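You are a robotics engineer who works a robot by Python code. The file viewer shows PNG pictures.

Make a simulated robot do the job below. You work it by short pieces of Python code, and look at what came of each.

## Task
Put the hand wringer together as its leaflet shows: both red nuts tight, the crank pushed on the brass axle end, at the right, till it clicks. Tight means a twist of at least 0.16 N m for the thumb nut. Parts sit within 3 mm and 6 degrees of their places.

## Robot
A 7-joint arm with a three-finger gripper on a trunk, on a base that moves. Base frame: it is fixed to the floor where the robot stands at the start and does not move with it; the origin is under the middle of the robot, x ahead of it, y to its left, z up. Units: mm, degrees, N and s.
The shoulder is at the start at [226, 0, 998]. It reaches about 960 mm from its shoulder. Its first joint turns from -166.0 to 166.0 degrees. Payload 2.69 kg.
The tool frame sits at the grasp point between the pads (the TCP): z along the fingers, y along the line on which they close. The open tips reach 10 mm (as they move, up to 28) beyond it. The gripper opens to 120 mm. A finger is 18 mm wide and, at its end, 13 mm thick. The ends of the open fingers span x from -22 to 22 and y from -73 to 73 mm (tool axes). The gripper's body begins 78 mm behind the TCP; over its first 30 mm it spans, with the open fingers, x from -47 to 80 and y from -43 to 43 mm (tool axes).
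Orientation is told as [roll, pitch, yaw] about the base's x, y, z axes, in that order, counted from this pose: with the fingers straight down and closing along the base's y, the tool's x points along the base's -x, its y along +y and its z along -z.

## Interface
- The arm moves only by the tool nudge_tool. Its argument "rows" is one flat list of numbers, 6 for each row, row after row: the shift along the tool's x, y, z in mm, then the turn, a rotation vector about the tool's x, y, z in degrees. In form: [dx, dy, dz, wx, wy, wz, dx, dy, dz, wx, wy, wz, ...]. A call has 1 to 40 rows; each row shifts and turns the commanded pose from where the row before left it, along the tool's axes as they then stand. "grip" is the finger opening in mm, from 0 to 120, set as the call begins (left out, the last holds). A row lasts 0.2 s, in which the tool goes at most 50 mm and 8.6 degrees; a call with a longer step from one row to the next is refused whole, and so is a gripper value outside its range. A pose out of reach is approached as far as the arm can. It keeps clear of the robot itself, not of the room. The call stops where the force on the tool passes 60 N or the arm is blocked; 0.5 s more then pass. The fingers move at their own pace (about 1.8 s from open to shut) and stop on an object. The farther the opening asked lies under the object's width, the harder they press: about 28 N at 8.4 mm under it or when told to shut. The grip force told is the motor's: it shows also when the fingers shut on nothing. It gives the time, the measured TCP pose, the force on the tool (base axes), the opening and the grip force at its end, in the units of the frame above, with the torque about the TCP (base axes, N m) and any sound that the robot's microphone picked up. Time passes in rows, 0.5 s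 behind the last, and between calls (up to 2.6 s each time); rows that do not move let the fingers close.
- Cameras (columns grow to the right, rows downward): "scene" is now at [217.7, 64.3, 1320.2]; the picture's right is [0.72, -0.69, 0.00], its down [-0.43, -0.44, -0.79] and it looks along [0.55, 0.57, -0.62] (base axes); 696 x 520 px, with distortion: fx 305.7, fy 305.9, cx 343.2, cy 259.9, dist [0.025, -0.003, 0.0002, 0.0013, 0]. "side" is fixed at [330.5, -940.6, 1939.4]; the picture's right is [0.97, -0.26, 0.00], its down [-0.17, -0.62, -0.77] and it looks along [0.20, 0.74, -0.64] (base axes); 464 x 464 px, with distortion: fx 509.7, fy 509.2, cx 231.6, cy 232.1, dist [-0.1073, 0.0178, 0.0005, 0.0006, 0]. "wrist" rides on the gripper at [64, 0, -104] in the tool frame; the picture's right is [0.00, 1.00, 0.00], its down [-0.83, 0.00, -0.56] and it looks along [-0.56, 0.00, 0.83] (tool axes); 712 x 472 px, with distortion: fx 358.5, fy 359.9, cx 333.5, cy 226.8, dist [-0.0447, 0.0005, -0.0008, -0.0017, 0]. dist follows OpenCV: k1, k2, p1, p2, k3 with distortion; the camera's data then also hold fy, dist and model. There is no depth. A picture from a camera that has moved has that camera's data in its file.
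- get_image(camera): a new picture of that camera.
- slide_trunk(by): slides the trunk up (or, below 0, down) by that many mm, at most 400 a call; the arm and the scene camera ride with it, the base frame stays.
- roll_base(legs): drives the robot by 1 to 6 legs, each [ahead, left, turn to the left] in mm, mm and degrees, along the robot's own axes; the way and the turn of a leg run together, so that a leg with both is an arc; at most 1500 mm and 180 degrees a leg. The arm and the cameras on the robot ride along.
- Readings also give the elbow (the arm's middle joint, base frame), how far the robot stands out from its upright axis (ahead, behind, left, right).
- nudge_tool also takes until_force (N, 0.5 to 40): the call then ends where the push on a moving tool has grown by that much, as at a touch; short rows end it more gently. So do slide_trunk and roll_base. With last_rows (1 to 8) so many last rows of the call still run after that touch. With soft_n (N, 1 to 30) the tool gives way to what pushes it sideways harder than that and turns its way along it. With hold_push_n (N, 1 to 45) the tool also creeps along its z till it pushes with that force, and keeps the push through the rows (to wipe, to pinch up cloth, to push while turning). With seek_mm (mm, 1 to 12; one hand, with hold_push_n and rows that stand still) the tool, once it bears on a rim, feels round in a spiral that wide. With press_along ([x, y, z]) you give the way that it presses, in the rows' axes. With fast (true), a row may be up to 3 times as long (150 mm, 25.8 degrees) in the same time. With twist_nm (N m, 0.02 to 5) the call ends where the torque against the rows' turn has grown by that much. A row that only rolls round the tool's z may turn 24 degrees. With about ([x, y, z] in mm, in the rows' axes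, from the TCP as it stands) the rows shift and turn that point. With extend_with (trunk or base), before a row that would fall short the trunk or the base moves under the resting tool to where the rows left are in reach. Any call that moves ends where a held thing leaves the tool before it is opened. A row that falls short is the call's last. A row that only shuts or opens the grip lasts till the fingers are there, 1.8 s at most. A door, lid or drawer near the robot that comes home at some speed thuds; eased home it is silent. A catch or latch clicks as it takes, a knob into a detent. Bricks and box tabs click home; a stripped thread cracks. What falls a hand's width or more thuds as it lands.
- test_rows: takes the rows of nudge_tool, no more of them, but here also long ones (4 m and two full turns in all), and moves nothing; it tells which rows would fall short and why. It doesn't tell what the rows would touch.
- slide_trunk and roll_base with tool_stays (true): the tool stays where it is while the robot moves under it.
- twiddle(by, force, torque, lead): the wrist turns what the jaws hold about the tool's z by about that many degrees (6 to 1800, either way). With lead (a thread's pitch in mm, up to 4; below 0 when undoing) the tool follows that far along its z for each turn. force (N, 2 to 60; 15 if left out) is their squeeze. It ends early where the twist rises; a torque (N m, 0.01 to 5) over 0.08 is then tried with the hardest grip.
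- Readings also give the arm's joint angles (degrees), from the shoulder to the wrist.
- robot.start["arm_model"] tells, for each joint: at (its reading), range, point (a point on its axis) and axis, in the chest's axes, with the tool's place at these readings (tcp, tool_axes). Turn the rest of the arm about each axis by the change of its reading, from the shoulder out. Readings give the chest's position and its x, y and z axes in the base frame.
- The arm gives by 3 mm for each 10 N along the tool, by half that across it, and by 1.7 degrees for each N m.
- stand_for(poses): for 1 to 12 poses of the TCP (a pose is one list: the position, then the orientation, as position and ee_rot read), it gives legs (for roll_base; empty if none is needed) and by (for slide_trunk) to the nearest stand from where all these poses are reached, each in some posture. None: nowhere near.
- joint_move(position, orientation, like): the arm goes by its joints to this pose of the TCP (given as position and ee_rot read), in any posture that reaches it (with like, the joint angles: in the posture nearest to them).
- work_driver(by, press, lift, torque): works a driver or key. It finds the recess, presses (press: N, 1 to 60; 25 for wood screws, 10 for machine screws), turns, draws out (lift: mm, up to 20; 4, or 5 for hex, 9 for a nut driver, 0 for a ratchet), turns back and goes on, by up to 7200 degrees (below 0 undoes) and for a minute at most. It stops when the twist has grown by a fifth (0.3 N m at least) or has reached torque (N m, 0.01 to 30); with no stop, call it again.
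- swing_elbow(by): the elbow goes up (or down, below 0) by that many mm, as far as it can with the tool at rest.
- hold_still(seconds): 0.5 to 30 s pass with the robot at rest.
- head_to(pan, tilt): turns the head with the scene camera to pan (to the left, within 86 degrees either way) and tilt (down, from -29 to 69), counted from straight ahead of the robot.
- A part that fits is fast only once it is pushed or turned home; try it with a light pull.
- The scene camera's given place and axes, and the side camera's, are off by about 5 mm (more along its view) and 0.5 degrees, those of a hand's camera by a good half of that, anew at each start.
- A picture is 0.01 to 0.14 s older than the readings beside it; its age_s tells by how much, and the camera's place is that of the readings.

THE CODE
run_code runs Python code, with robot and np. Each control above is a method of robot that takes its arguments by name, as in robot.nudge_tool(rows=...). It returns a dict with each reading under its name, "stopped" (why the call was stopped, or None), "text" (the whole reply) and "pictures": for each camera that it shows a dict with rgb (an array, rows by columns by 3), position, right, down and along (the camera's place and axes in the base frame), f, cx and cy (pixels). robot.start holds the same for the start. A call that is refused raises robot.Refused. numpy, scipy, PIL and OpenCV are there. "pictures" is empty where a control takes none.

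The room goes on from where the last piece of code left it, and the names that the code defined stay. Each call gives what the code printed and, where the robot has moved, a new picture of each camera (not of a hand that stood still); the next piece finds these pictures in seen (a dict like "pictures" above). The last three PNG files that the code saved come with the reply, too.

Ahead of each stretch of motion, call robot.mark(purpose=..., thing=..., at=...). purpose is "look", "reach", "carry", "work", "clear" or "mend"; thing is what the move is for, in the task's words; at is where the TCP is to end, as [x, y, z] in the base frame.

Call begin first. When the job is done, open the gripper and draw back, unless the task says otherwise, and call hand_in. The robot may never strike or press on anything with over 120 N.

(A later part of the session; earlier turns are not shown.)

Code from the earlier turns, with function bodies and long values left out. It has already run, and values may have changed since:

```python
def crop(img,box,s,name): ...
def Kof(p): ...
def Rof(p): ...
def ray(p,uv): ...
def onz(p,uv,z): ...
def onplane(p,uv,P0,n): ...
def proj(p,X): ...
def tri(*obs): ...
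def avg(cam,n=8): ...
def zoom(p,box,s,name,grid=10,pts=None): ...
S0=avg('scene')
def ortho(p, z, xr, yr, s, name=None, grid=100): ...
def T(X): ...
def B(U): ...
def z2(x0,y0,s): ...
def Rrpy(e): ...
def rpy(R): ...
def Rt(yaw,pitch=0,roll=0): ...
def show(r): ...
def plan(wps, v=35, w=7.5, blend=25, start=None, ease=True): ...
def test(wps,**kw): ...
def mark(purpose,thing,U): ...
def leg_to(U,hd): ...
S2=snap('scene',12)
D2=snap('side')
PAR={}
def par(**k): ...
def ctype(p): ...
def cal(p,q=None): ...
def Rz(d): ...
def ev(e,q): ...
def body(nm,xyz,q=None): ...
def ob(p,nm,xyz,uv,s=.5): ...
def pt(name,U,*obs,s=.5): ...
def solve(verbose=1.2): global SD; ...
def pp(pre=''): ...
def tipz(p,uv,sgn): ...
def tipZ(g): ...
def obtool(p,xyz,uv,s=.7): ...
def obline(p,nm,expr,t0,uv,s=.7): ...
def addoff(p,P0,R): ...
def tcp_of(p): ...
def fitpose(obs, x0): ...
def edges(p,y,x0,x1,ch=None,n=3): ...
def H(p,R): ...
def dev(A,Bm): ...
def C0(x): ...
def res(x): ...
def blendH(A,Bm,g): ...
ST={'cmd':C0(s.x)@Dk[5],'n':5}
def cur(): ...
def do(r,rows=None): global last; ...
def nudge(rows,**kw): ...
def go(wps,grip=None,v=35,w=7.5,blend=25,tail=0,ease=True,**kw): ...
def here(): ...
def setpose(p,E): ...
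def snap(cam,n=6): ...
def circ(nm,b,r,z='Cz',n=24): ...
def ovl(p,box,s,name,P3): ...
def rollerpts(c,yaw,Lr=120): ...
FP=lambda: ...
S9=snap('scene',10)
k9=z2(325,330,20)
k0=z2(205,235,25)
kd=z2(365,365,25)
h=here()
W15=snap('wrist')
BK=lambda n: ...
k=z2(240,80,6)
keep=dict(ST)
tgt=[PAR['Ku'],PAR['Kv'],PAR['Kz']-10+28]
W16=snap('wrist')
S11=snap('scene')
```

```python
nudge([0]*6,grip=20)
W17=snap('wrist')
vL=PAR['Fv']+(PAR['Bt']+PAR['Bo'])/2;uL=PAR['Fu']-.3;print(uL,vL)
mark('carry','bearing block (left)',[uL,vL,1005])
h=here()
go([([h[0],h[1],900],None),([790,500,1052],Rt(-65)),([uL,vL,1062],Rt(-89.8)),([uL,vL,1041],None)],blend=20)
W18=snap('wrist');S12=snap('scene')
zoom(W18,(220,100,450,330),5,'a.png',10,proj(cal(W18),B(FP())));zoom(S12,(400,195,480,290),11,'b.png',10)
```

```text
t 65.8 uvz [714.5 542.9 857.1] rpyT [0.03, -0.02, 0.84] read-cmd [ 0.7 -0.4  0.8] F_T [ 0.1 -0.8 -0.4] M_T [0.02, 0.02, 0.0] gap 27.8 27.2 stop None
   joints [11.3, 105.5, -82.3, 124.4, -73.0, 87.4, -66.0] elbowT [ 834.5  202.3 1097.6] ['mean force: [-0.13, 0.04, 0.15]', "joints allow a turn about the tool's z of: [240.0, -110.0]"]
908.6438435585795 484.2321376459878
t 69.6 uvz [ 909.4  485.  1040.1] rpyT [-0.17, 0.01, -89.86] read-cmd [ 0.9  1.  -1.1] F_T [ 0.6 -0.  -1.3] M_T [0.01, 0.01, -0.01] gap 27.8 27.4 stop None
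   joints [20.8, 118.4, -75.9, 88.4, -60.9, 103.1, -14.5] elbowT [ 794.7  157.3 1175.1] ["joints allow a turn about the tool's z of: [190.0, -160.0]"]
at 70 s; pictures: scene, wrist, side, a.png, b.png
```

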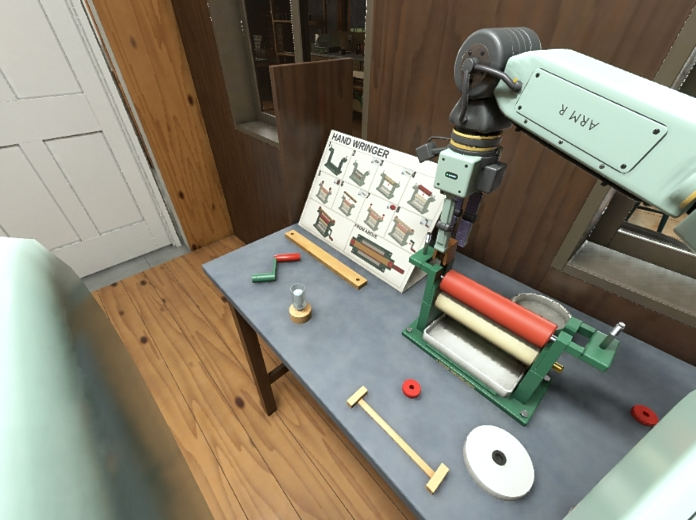

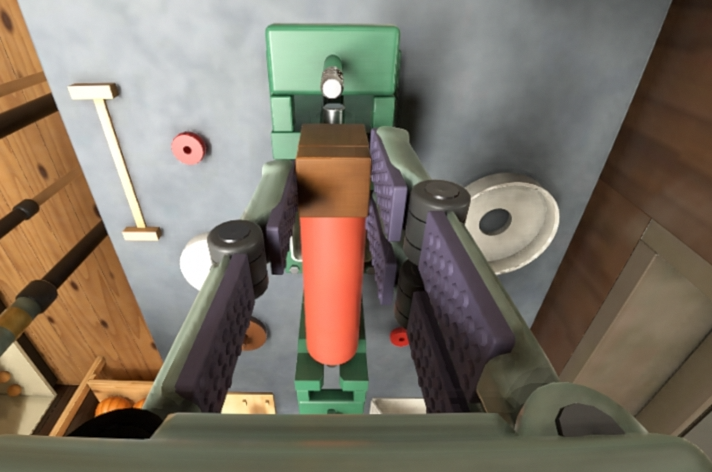

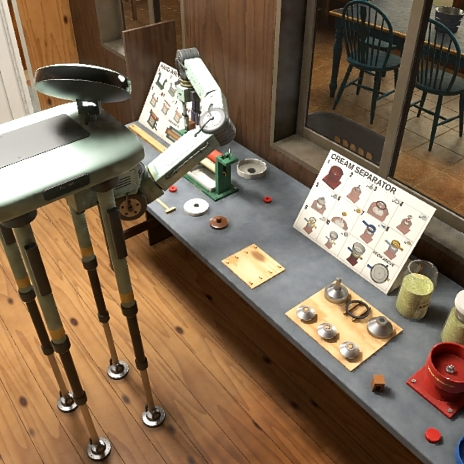

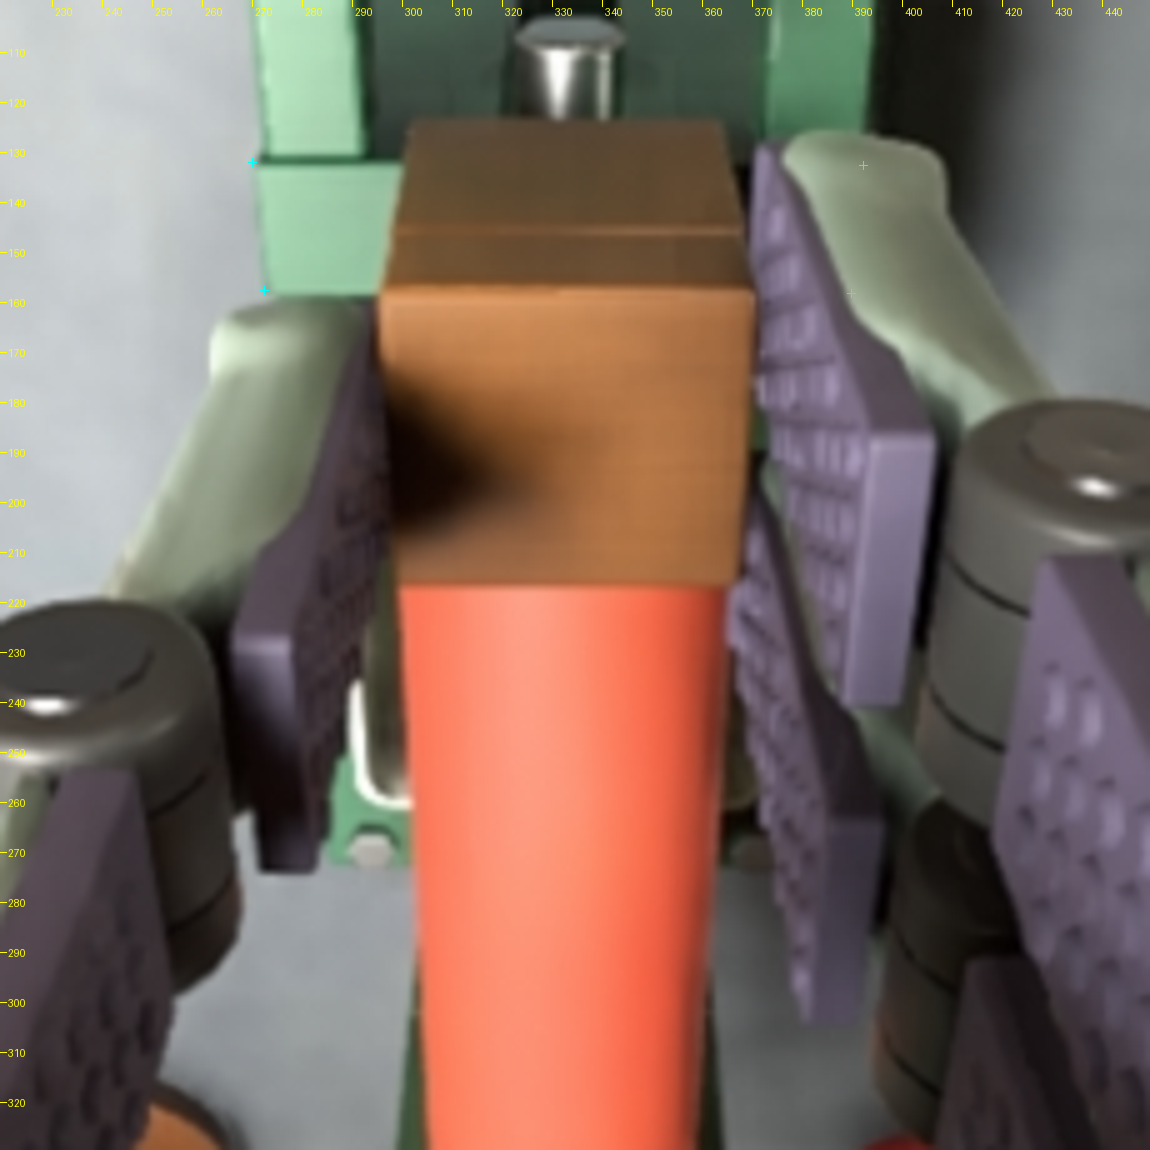

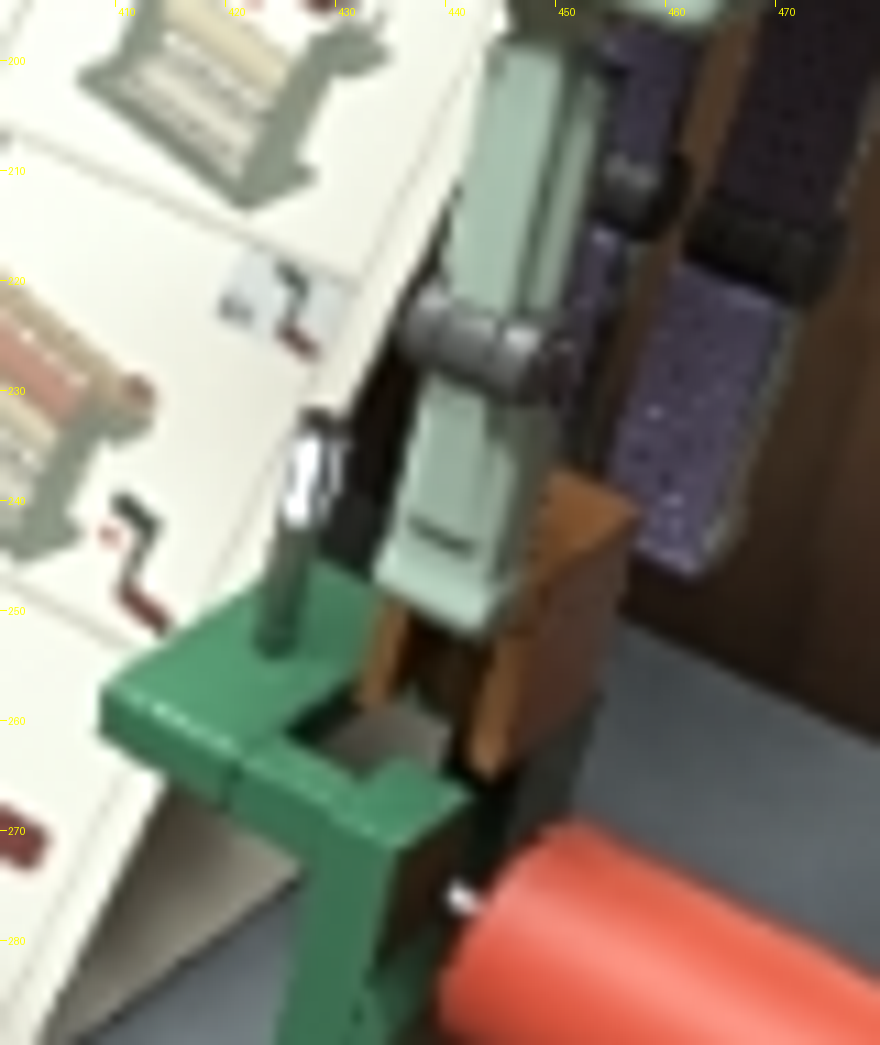

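```python
k=z2(220,100,5)
def blockfit(p,uvs,c0,yaw):
    # corners as seen with the camera on the cheek's side: top near L,R; top far L,R; bottom near L,R
    Ka,Kb,Kh=PAR['Ka']-.1,PAR['Kb']-.1,PAR['Kz']-PAR['zt']
    m=[[-Kb,Ka,0],[Kb,Ka,0],[-Kb,-Ka,0],[Kb,-Ka,0],[-Kb,Ka,-Kh],[Kb,Ka,-Kh]]
    return fitpose([(p,x,uv) for x,uv in zip(m,uvs)],np.r_[c0,0,0,yaw])
E=ST['est'];x=blockfit(W18,[k(378,286),k(757,288),k(398,586),k(738,585),k(410,121),k(723,121)],T(E[:3,3])-[0,0,18],0.1);print(x,x[:3]-T(E[:3,3]))
for uv in [k(258,163),k(268,297),k(400,163),(266,25),(400,26),(270,95),(397,95)]: print(T(onz(cal(W18),uv,PAR['z2'])))
print(T(onz(cal(W18),(332.3,88),PAR['z3'])),body('F','0,Bs,z3'),body('F','-A1,Bo,z2'),body('F','-A1,Bt,z2'))
```

```text
res [ 0.1  0.  -0.  -0.3 -0.2  0.2  0.1  0.4  0.9 -0.2 -0.8 -0.1]
[ 909.8  484.3 1020.8    0.1    0.3    0.4] [  0.4  -0.7 -19.2]
[879.5 490.7 975.1]
[879.3 476.8 975.1]
[893.3 490.8 975.1]
[881.3 536.7 975.1]
[937.3 536.9 975.1]
[880.5 508.2 975.1]
[938.8 508.7 975.1]
[ 909.3  521.6 1021. ] [ 908.5  522.5 1021. ] [878.9 490.8 975.1] [879.  477.5 975.1]
at 70 s; pictures: none, as the robot has not moved
```

```python
h=here()
go([(h+[-.4,-.5,-6],None),([h[0]-.4,h[1]-.5,1001],None)],v=4,blend=2,ease=False,until_force=7)
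S13=snap('scene');zoom(S13,(400,215,480,300),11,'b.png',10)
```

```text
t 72.3 uvz [ 908.6  484.5 1006.9] rpyT [-0.19, 0.07, -89.76] read-cmd [0. 0. 0.] F_T [-0.6 -0.3  0.4] M_T [-0.05, -0.07, 0.0] gap 27.8 27.1 stop stopped in row 10: the force on the tool changed by as much as was asked; the commanded pose now lies on the row's line, as far along as the tool got
   joints [21.8, 116.1, -77.6, 92.3, -62.7, 100.1, -13.3] elbowT [ 799.6  151.  1163.6] ["joints allow a turn about the tool's z of: [190.0, -160.0]", "stopped in row 10: the force on the tool changed by as much as was asked; the commanded pose now lies on the row's line, as far along as the tool got"]
at 72 s; pictures: scene, wrist, side, b.png
```

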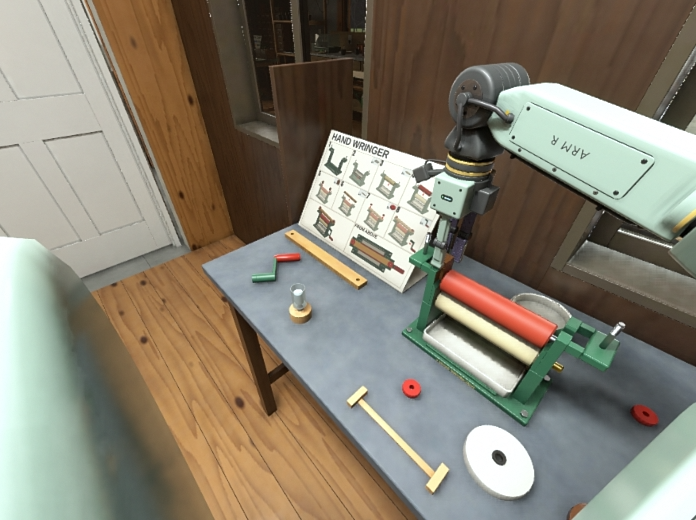

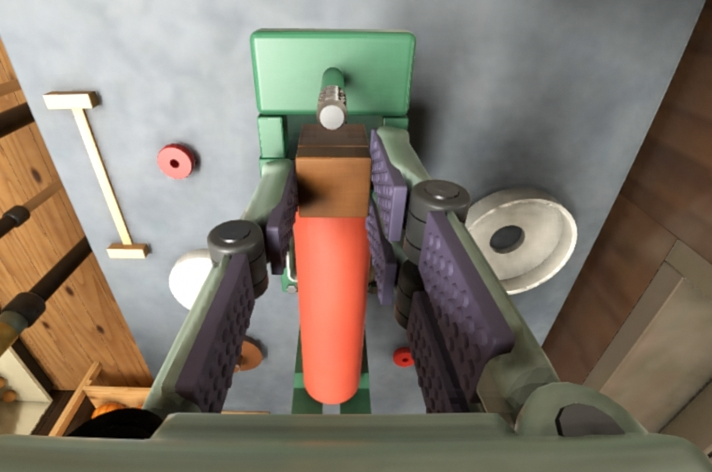

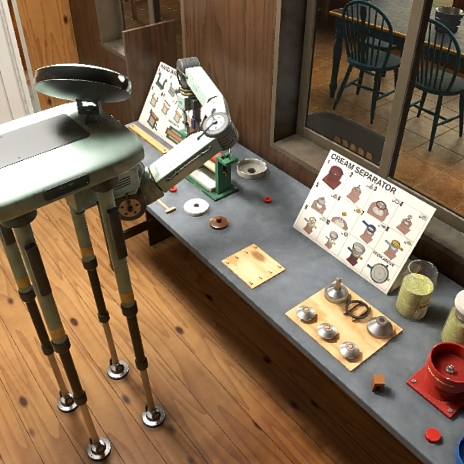

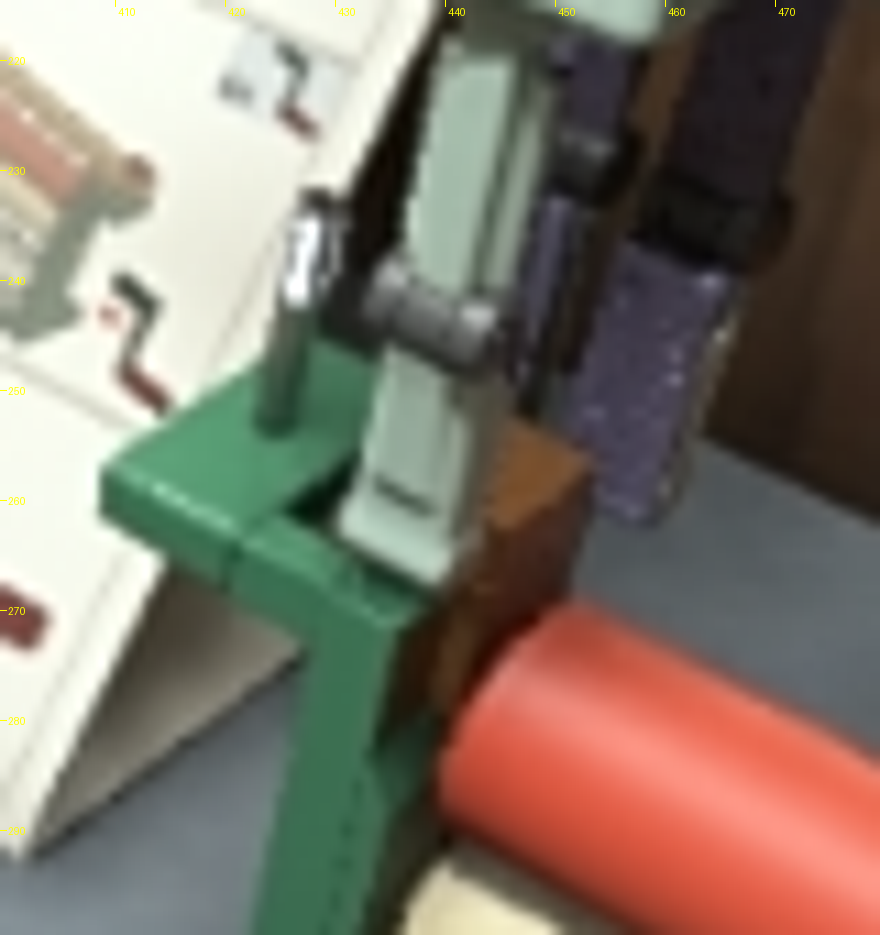

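```python
zoom(S2,(243,243,308,290),16,'a.png',5);zoom(S0,(128,200,183,240),18,'b.png',5);zoom(S2,(278,222,375,295),11,'c.png',10)
```

```text
at 72 s; pictures: a.png, b.png, c.png
```

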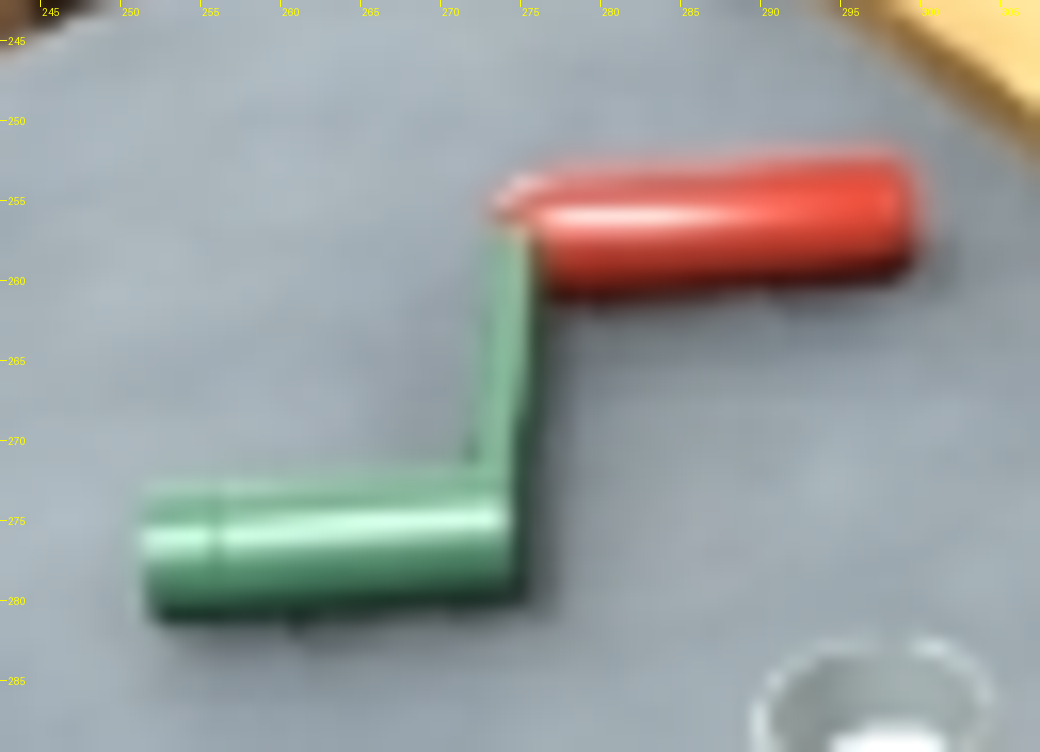

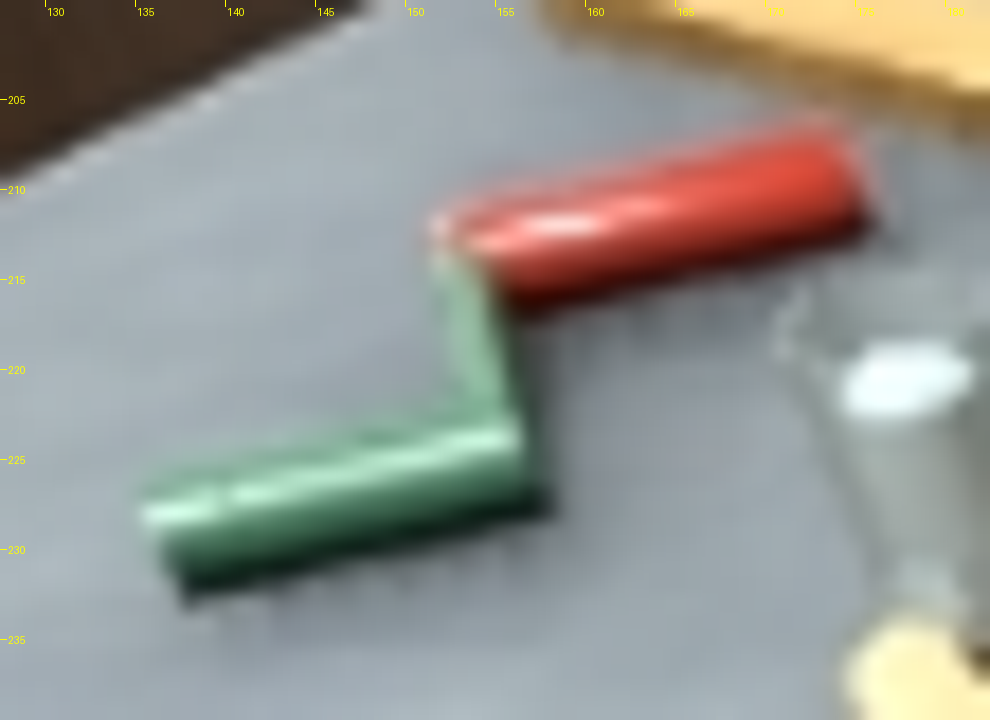

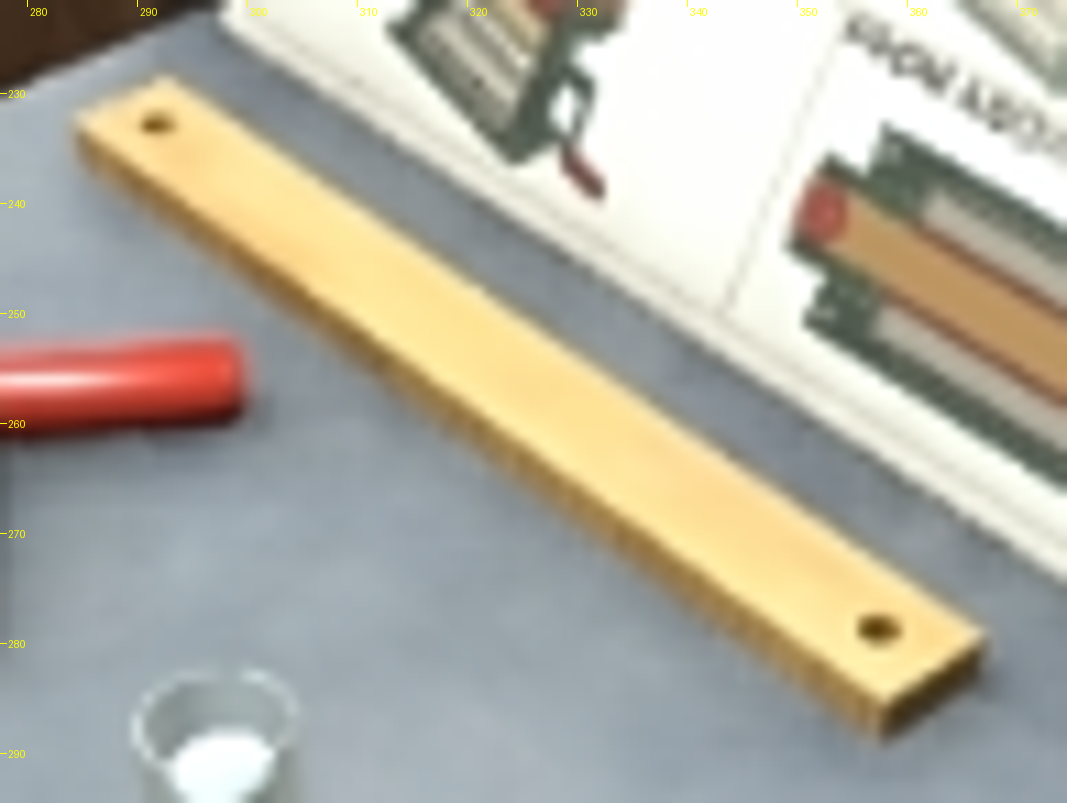

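```python
k=z2(243,243,16);k0=z2(128,200,18);kb=z2(278,222,11)
c2=cal(S2);c0=cal(S0)
for n,u2,u0 in [('hub open',k(143,555),k0(162,540)),('hub end',k(530,533),k0(540,458)),('handle start',k(535,232),k0(480,262)),('handle end',k(918,215),k0(860,175))]:
    print(n,T(onz(c2,u2,811)),T(onz(c0,u0,811)))
for uv in [kb(157,124),kb(878,629),kb(73,122),kb(165,72),kb(990,637),kb(884,706)]: print(T(onz(c2,uv,813)))
print('leaflet foot',T(onz(c2,(297.5,223.5),801)),T(onz(c2,(401.5,291.5),801)),'bulb',T(onz(c2,(300,311),815)))
h=here();mark('clear','bearing block (left)',[h[0],h[1],1070])
nudge([0]*6,grip=42)
mark('reach','bearing block (right)',[PAR['Ju'],PAR['Jv'],857])
go([([h[0],h[1],1075],None),([760,330,1075],Rt(-75)),([700,-150,985],Rt(-45)),([700,-310,950],Rt(-42))],grip=52,v=45,blend=45)
L=leg_to([260,-115],23.3);print(L)
r=do(robot.roll_base(legs=[L]));print(r['robot x, y, heading'],T([*r['robot x, y, heading'][:2],0]))
W19=snap('wrist')
ovl(W19,(200,40,480,260),4,'a.png',BK('J'))
```

```text
hub open [706.4 867.3 811. ] [707.7 866.3 811. ]
hub end [753.7 830.6 811. ] [752.3 830.3 811. ]
handle start [796.9 896.1 811. ] [797.3 896.7 811. ]
handle end [847.6 855.7 811. ] [849.4 859.6 811. ]
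[896.5 963.  813. ]
[895.7 681.5 813. ]
[880.1 979.5 813. ]
[913.5 983.4 813. ]
[912.3 662.5 813. ]
[878.9 662.6 813. ]
leaflet foot [ 951.3 1011.4  801. ] [951.2 585.4 801. ] bulb [726.6 689.9 815. ]
t 73.1 uvz [ 908.7  484.5 1006.8] rpyT [-0.19, 0.06, -89.76] read-cmd [ 0.1 -0.1 -0. ] F_T [0.3 0.1 0.3] M_T [-0.02, -0.01, 0.0] gap 42.5 0.1 stop None
   joints [21.8, 116.1, -77.6, 92.3, -62.7, 100.0, -13.3] elbowT [ 799.   148.7 1165. ] ['mean force: [-0.12, -0.33, 0.23]', "joints allow a turn about the tool's z of: [190.0, -160.0]"]
t 78.3 uvz [ 699.1 -310.8  948.9] rpyT [0.1, 0.14, -42.12] read-cmd [-0.6 -0.5 -0.7] F_T [1.6 0.4 0.3] M_T [-0.01, 0.01, 0.02] gap 51.5 0.1 stop None
   joints [109.3, 103.7, -79.0, 76.5, -78.7, 103.7, -166.9] elbowT [ 413.5 -110.4 1093.3] ["joints allow a turn about the tool's z of: [140.0, 0.0]"]
[-4.6128519082971, -342.1826436525762, -0.3000000000000007]
t 81.7 uvz [ 700.8 -648.7  948.4] rpyT [0.09, 0.14, -42.26] read-cmd [0. 0. 0.] F_T [-0.2 -0.8  0.4] M_T [-0.01, 0.02, -0.02] gap 51.5 0.0 stop None
   joints [109.3, 103.8, -79.0, 76.6, -78.7, 103.7, -166.8] elbowT [ 413.8 -451.2 1091.7] []
[284.3, -1.1, 23.8] [ 261.9 -110.7    0. ]
at 82 s; pictures: scene, wrist, side, a.png
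```

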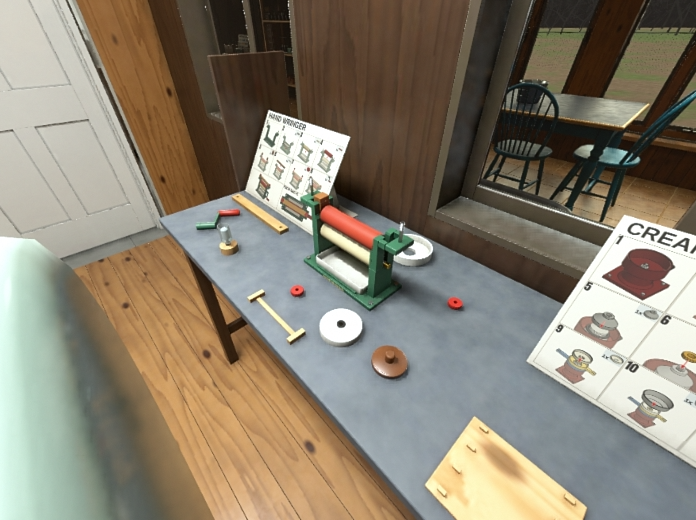

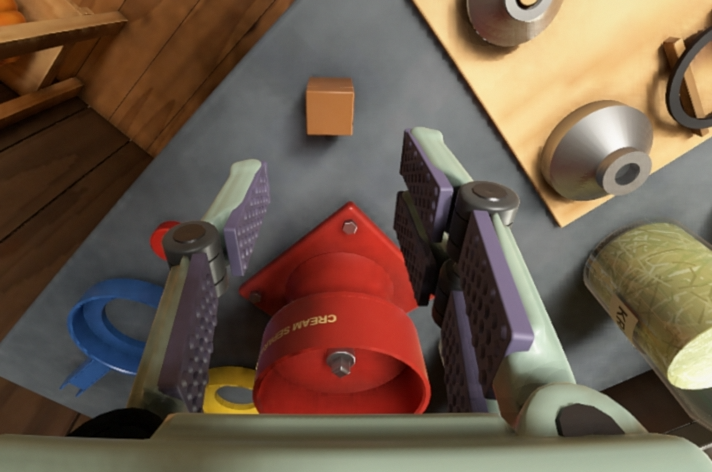

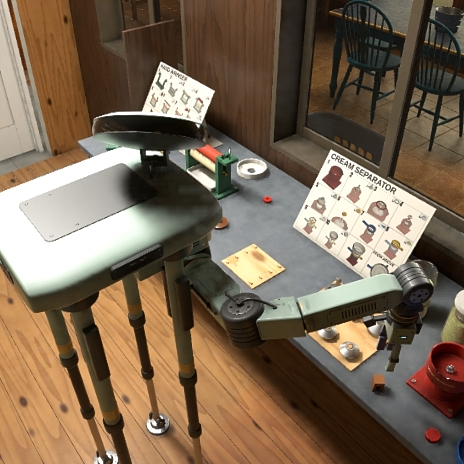

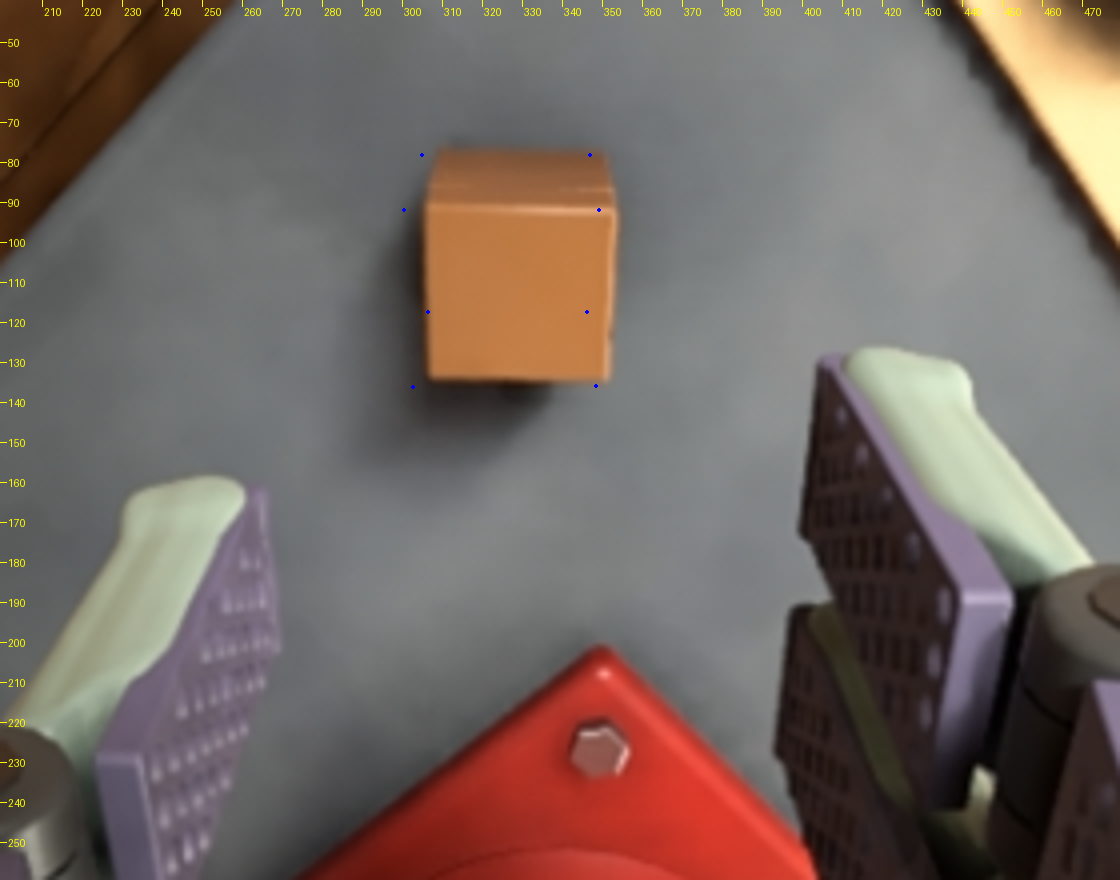

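```python
k=z2(200,40,4)
for xyz,uv in [('-Ka,-Kb,Kz',k(425,202)),('-Ka,Kb,Kz',k(618,207)),('Ka,-Kb,Kz',k(428,380)),('Ka,Kb,Kz',k(611,382)),('-Ka,-Kb,zt',k(438,149)),('-Ka,Kb,zt',k(607,152))]: ob(W19,'J',xyz,uv,.6)
solve(7);pp('J');pp('K')
go([([PAR['Ju'],PAR['Jv'],910],Rt(PAR['Jy'])),([PAR['Ju'],PAR['Jv'],857.5],None)],v=28,blend=10)
W20=snap('wrist');ovl(W20,(220,100,450,260),5,'a.png',BK('J'))
```

```text
rms 0.78
Ju 698.14(0.4), Jv -648.36(0.4), Jy -42.87(0.5)
Ku 714.41(0.5), Kv 542.95(0.3), Ky 0.90(0.4), Ka 13.12(0.1), Kb 14.04(0.1), Kz 838.86(1.3)
t 83.1 uvz [ 698.5 -648.6  857.4] rpyT [0.06, 0.1, -42.76] read-cmd [ 0.2 -0.2 -0.1] F_T [-0.2  0.8  0.3] M_T [0.05, 0.03, 0.0] gap 51.5 0.0 stop None
   joints [111.6, 96.9, -84.1, 82.7, -83.8, 96.8, -164.4] elbowT [ 398.9 -453.2 1047.8] ["joints allow a turn about the tool's z of: [320.0, 0.0]"]
at 83 s; pictures: scene, wrist, side, a.png
```

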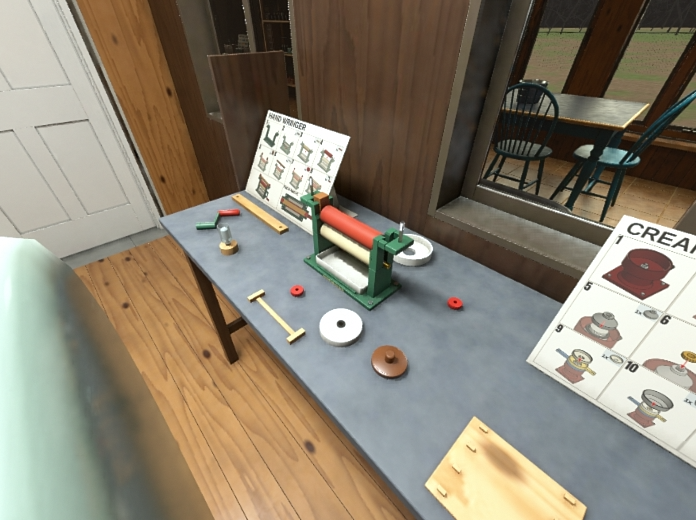

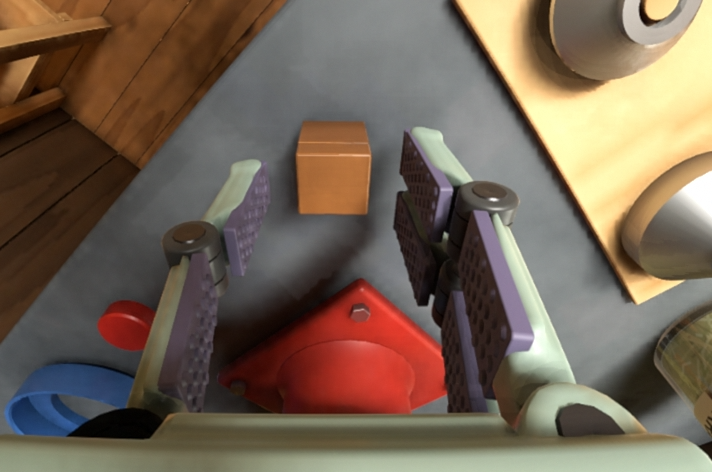

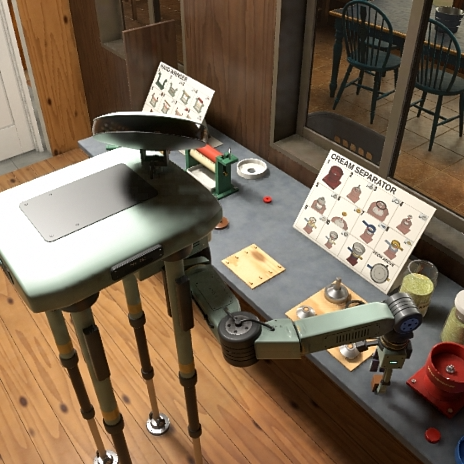

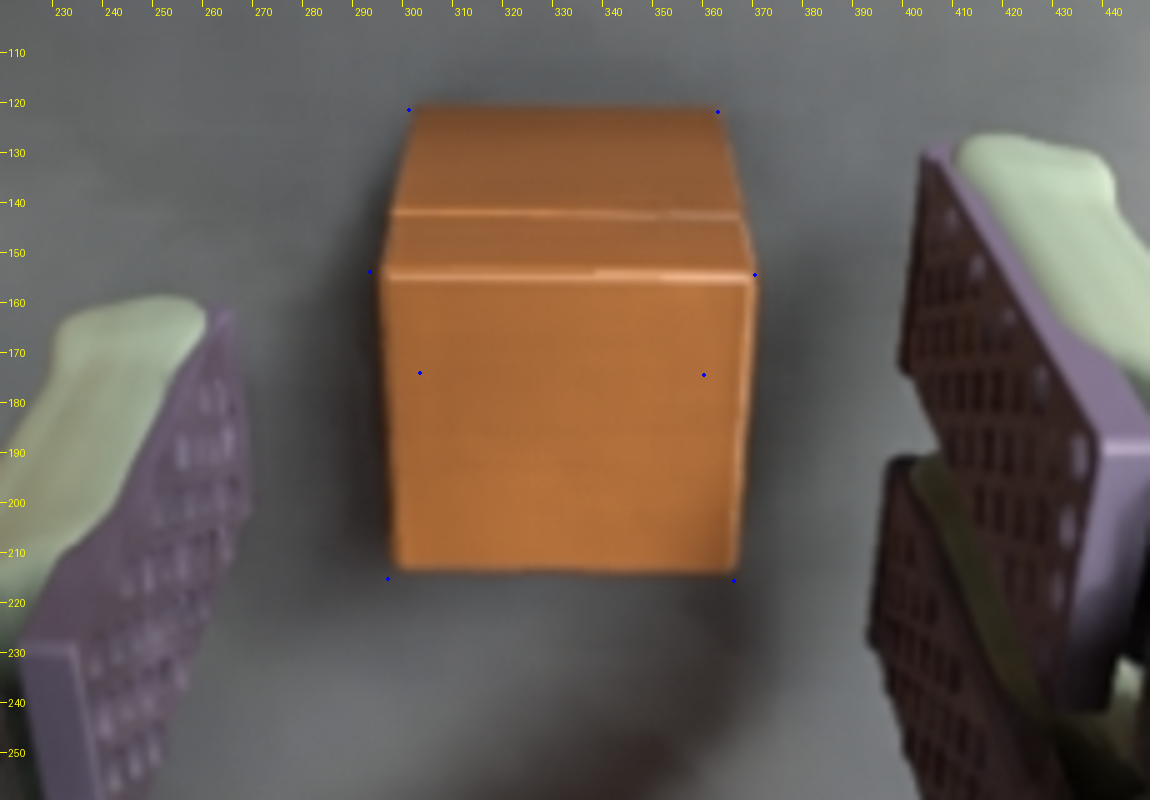

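```python
nudge([0]*6,grip=20)
vR=PAR['Fv']-(PAR['Bt']+PAR['Bo'])/2;uR=PAR['Fu']+.3;print(uR,vR)
mark('carry','bearing block (right)',[uR,vR,1007])
h=here()
go([([h[0],h[1],930],None),([890,-340,1085],Rt(-89.8))],v=42,blend=35)
L=leg_to([195,430],23.0);print(L)
r=do(robot.roll_base(legs=[L]));print(r['robot x, y, heading'],T([*r['robot x, y, heading'][:2],0]))
go([([uR,vR,1080],Rt(-89.8)),([uR,vR,1041],None)],v=25,blend=15)
keep=dict(ST);do(robot.head_to(pan=10,tilt=42));ST.update(keep)
W21=snap('wrist');S14=snap('scene')
zoom(W21,(220,60,450,290),5,'a.png',10,proj(cal(W21),B(FP())));ovl(S14,(300,150,560,330),5,'b.png',FP())
```

```text
t 84.0 uvz [ 698.4 -648.6  857.4] rpyT [0.05, 0.1, -42.76] read-cmd [ 0.1 -0.2 -0.2] F_T [ 0.7  0.3 -0.5] M_T [-0.03, -0.01, -0.02] gap 28.0 22.8 stop None
   joints [111.6, 96.9, -84.0, 82.7, -83.8, 96.8, -164.4] elbowT [ 398.9 -453.2 1047.8] ['mean force: [-0.09, -0.37, 0.0]', "joints allow a turn about the tool's z of: [320.0, 0.0]"]
909.2126729111191 280.3775517555772
t 87.3 uvz [ 890.8 -339.9 1084.8] rpyT [-0.04, -0.23, -89.85] read-cmd [ 0.7  0.1 -0.2] F_T [-0.5 -0.1 -2.1] M_T [0.02, -0.01, 0.01] gap 28.0 22.3 stop None
   joints [80.8, 113.3, -63.6, 89.4, -64.9, 114.5, -69.5] elbowT [ 578.2 -421.  1158.2] ["joints allow a turn about the tool's z of: [10.0, -100.0]"]
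[-60.21514018898275, 541.8237116579786, -0.8000000000000007]
t 92.1 uvz [ 820.9  196.4 1083.8] rpyT [-0.04, -0.3, -90.3] read-cmd [0. 0. 0.] F_T [-0.5 -0.1 -1.3] M_T [0.01, 0.04, -0.02] gap 28.0 22.6 stop None
   joints [80.8, 113.3, -63.6, 89.3, -64.9, 114.5, -69.6] elbowT [ 510.1  116.8 1158.4] []
[14.9, 472.9, 23.4] [196.2 430.5   0. ]
t 94.2 uvz [ 909.2  280.9 1042.1] rpyT [-0.02, 0.08, -89.79] read-cmd [0.  0.3 0.7] F_T [ 0.3 -0.5 -1.8] M_T [0.02, -0.01, 0.0] gap 28.0 22.3 stop None
   joints [64.5, 112.7, -72.0, 84.6, -67.9, 108.7, -62.2] elbowT [ 594.6  154.3 1151.8] ["joints allow a turn about the tool's z of: [240.0, -110.0]"]
t 95.6 uvz [ 909.2  280.9 1042. ] rpyT [0.04, 0.11, -89.77] read-cmd [0. 0. 0.] F_T [-1.   1.  -1.3] M_T [0.01, -0.0, 0.03] gap 28.0 22.7 stop None
   joints [64.5, 112.6, -72.0, 84.6, -67.9, 108.6, -62.2] elbowT [ 595.   150.2 1148.1] []
at 96 s; pictures: scene, wrist, side, a.png, b.png
```

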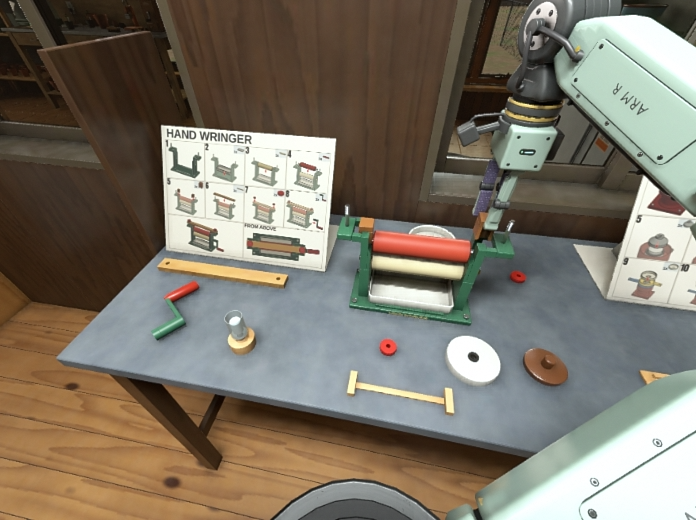

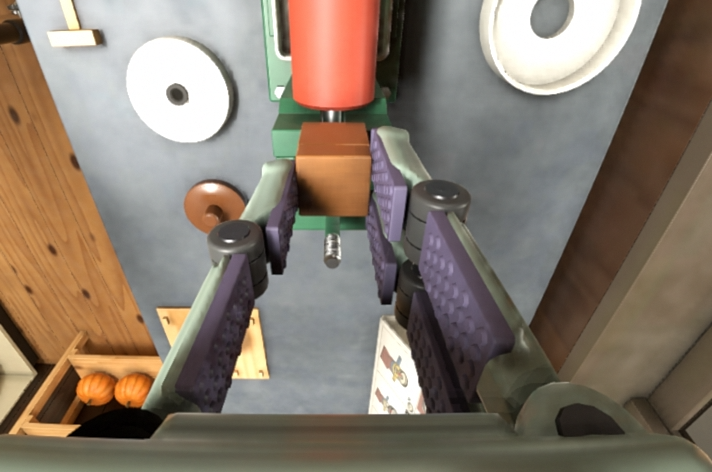

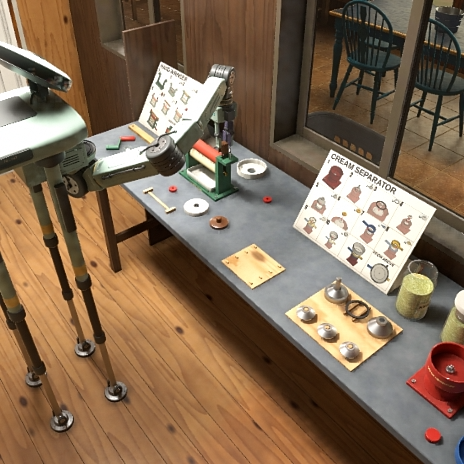

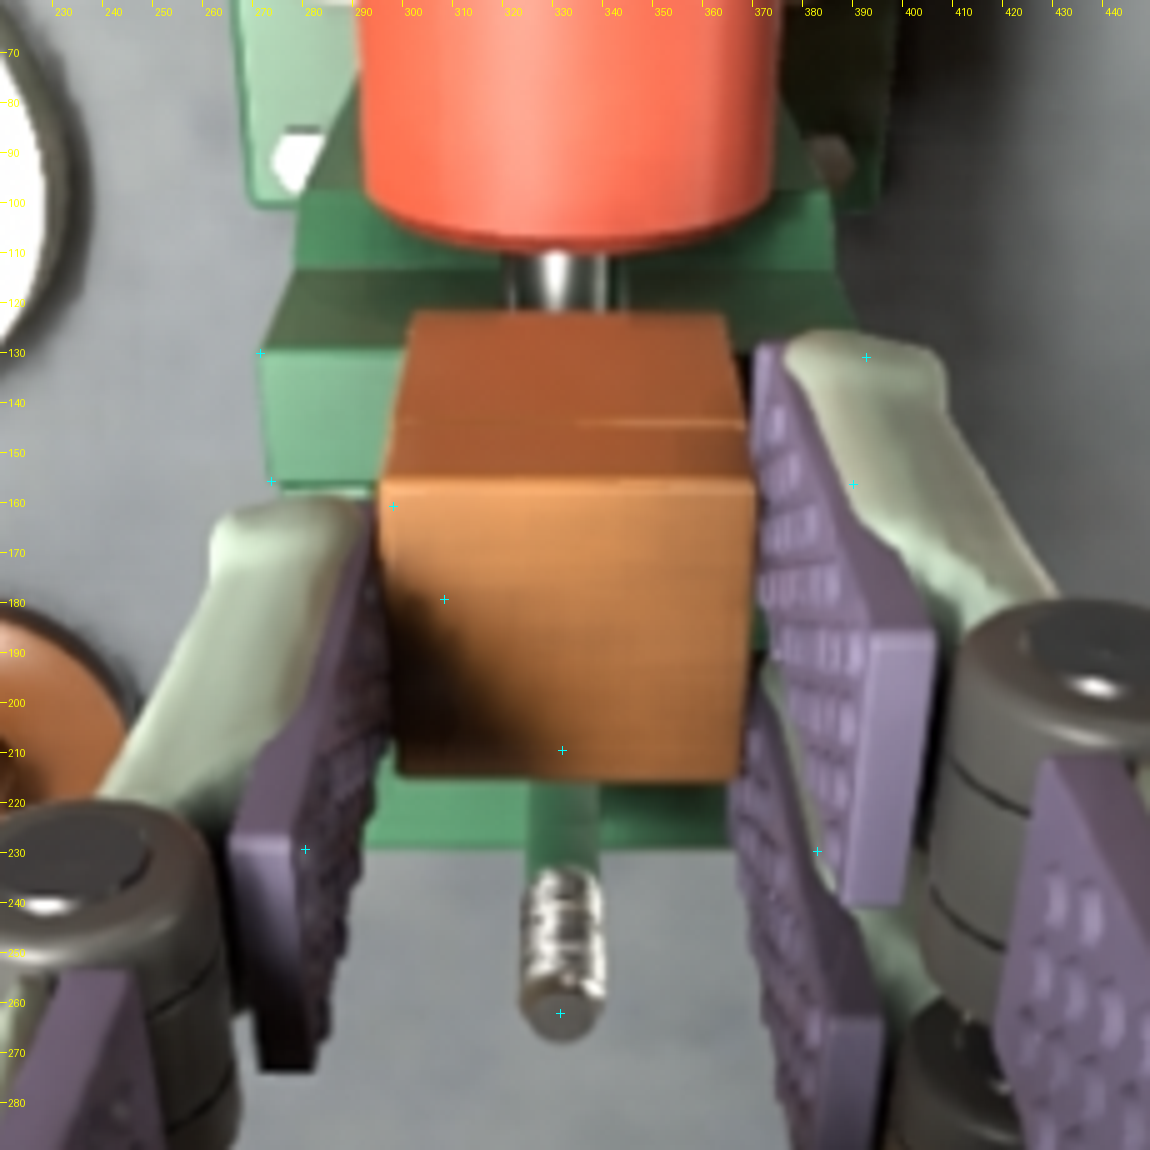

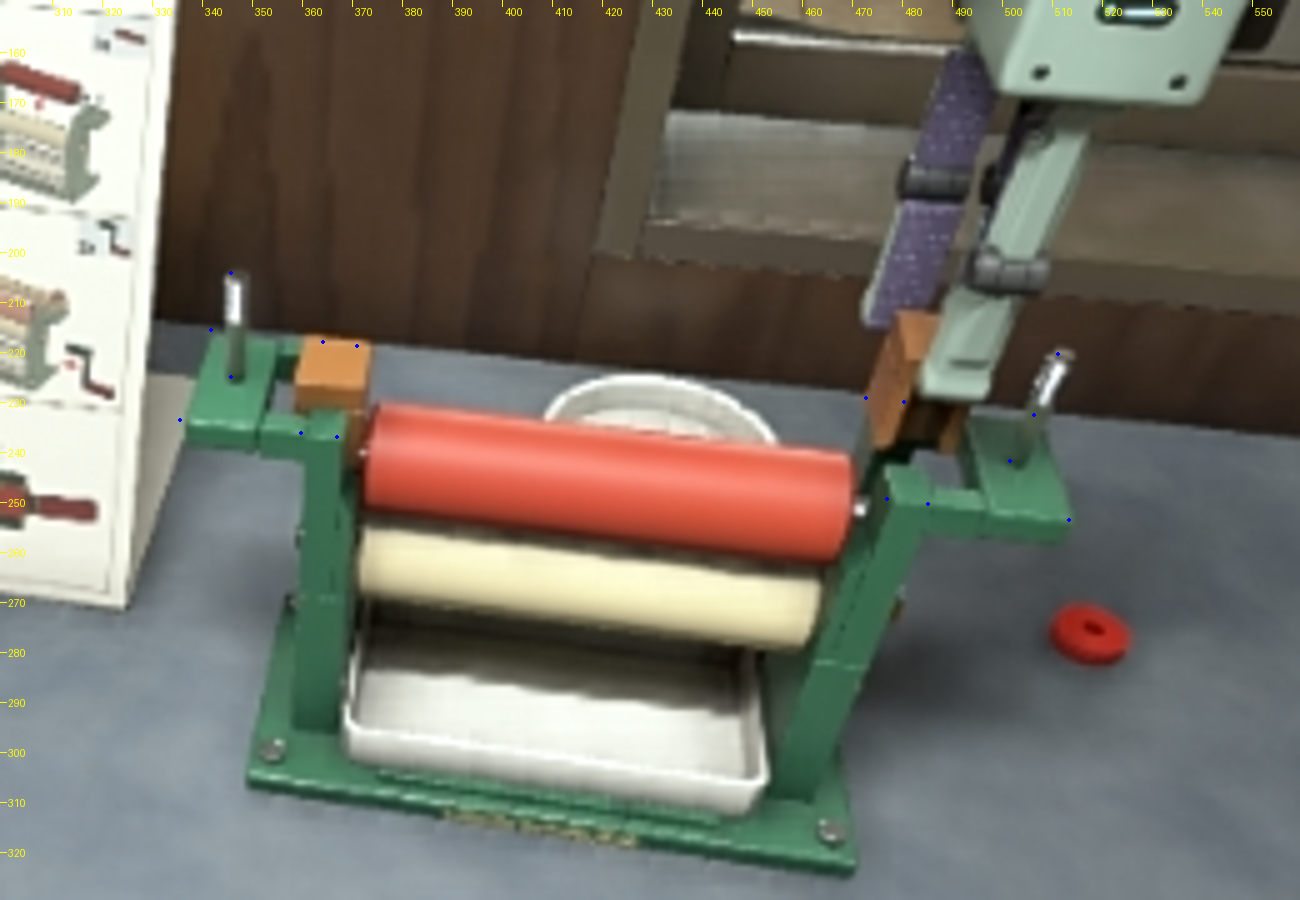

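```python
k=z2(220,60,5)
E=ST['est'];x=blockfit(W21,[k(380,479),k(757,481),k(398,776),k(738,783),k(413,313),k(724,314)],T(E[:3,3])-[0,0,18],0.1);print(x,x[:3]-T(E[:3,3]))
a1=T(onz(cal(W21),k(262,348),PAR['z2']));a2=T(onz(cal(W21),k(272,482),PAR['z2']));st=T(onz(cal(W21),k(562,1010),PAR['z3']))
print(a1,a2,st)
d=np.array([(a1[0]+a2[0])/4+PAR['A1']/2+st[0]/2-x[0],(a1[1]+a2[1])/2-x[1],0]);print(d)
assert np.abs(d).max()<2.5
h=here()
go([(h+d+[0,0,-6],None),([h[0]+d[0],h[1]+d[1],1001],None)],v=4,blend=2,ease=False,until_force=7)
S15=snap('scene',10);zoom(S15,(440,190,540,290),9,'b.png',10);zoom(S15,(145,115,345,295),6,'a.png',10)
```

```text
res [-0.1 -0.1  0.3 -0.  -0.3  0.6 -0.  -0.4  0.7 -0.1 -0.6  0.1]
[ 909.7  280.7 1022.7    0.4    0.     0.2] [  0.5  -0.2 -19.3]
[879.7 287.4 975.4] [879.6 273.5 975.4] [ 909.5  242.5 1021.2]
[-0.3 -0.2  0. ]
t 97.7 uvz [ 908.8  280.  1020.8] rpyT [0.16, -0.21, -89.83] read-cmd [0. 0. 0.] F_T [ 0.6 -2.   0.7] M_T [-0.06, -0.05, 0.0] gap 28.0 22.3 stop stopped in row 8: the force on the tool changed by as much as was asked; the commanded pose now lies on the row's line, as far along as the tool got
   joints [65.4, 111.0, -73.0, 87.4, -69.1, 106.8, -61.3] elbowT [ 591.1  145.6 1138.5] ["joints allow a turn about the tool's z of: [110.0, -110.0]", "stopped in row 8: the force on the tool changed by as much as was asked; the commanded pose now lies on the row's line, as far along as the tool got"]
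at 98 s; pictures: scene, wrist, side, b.png, a.png
```

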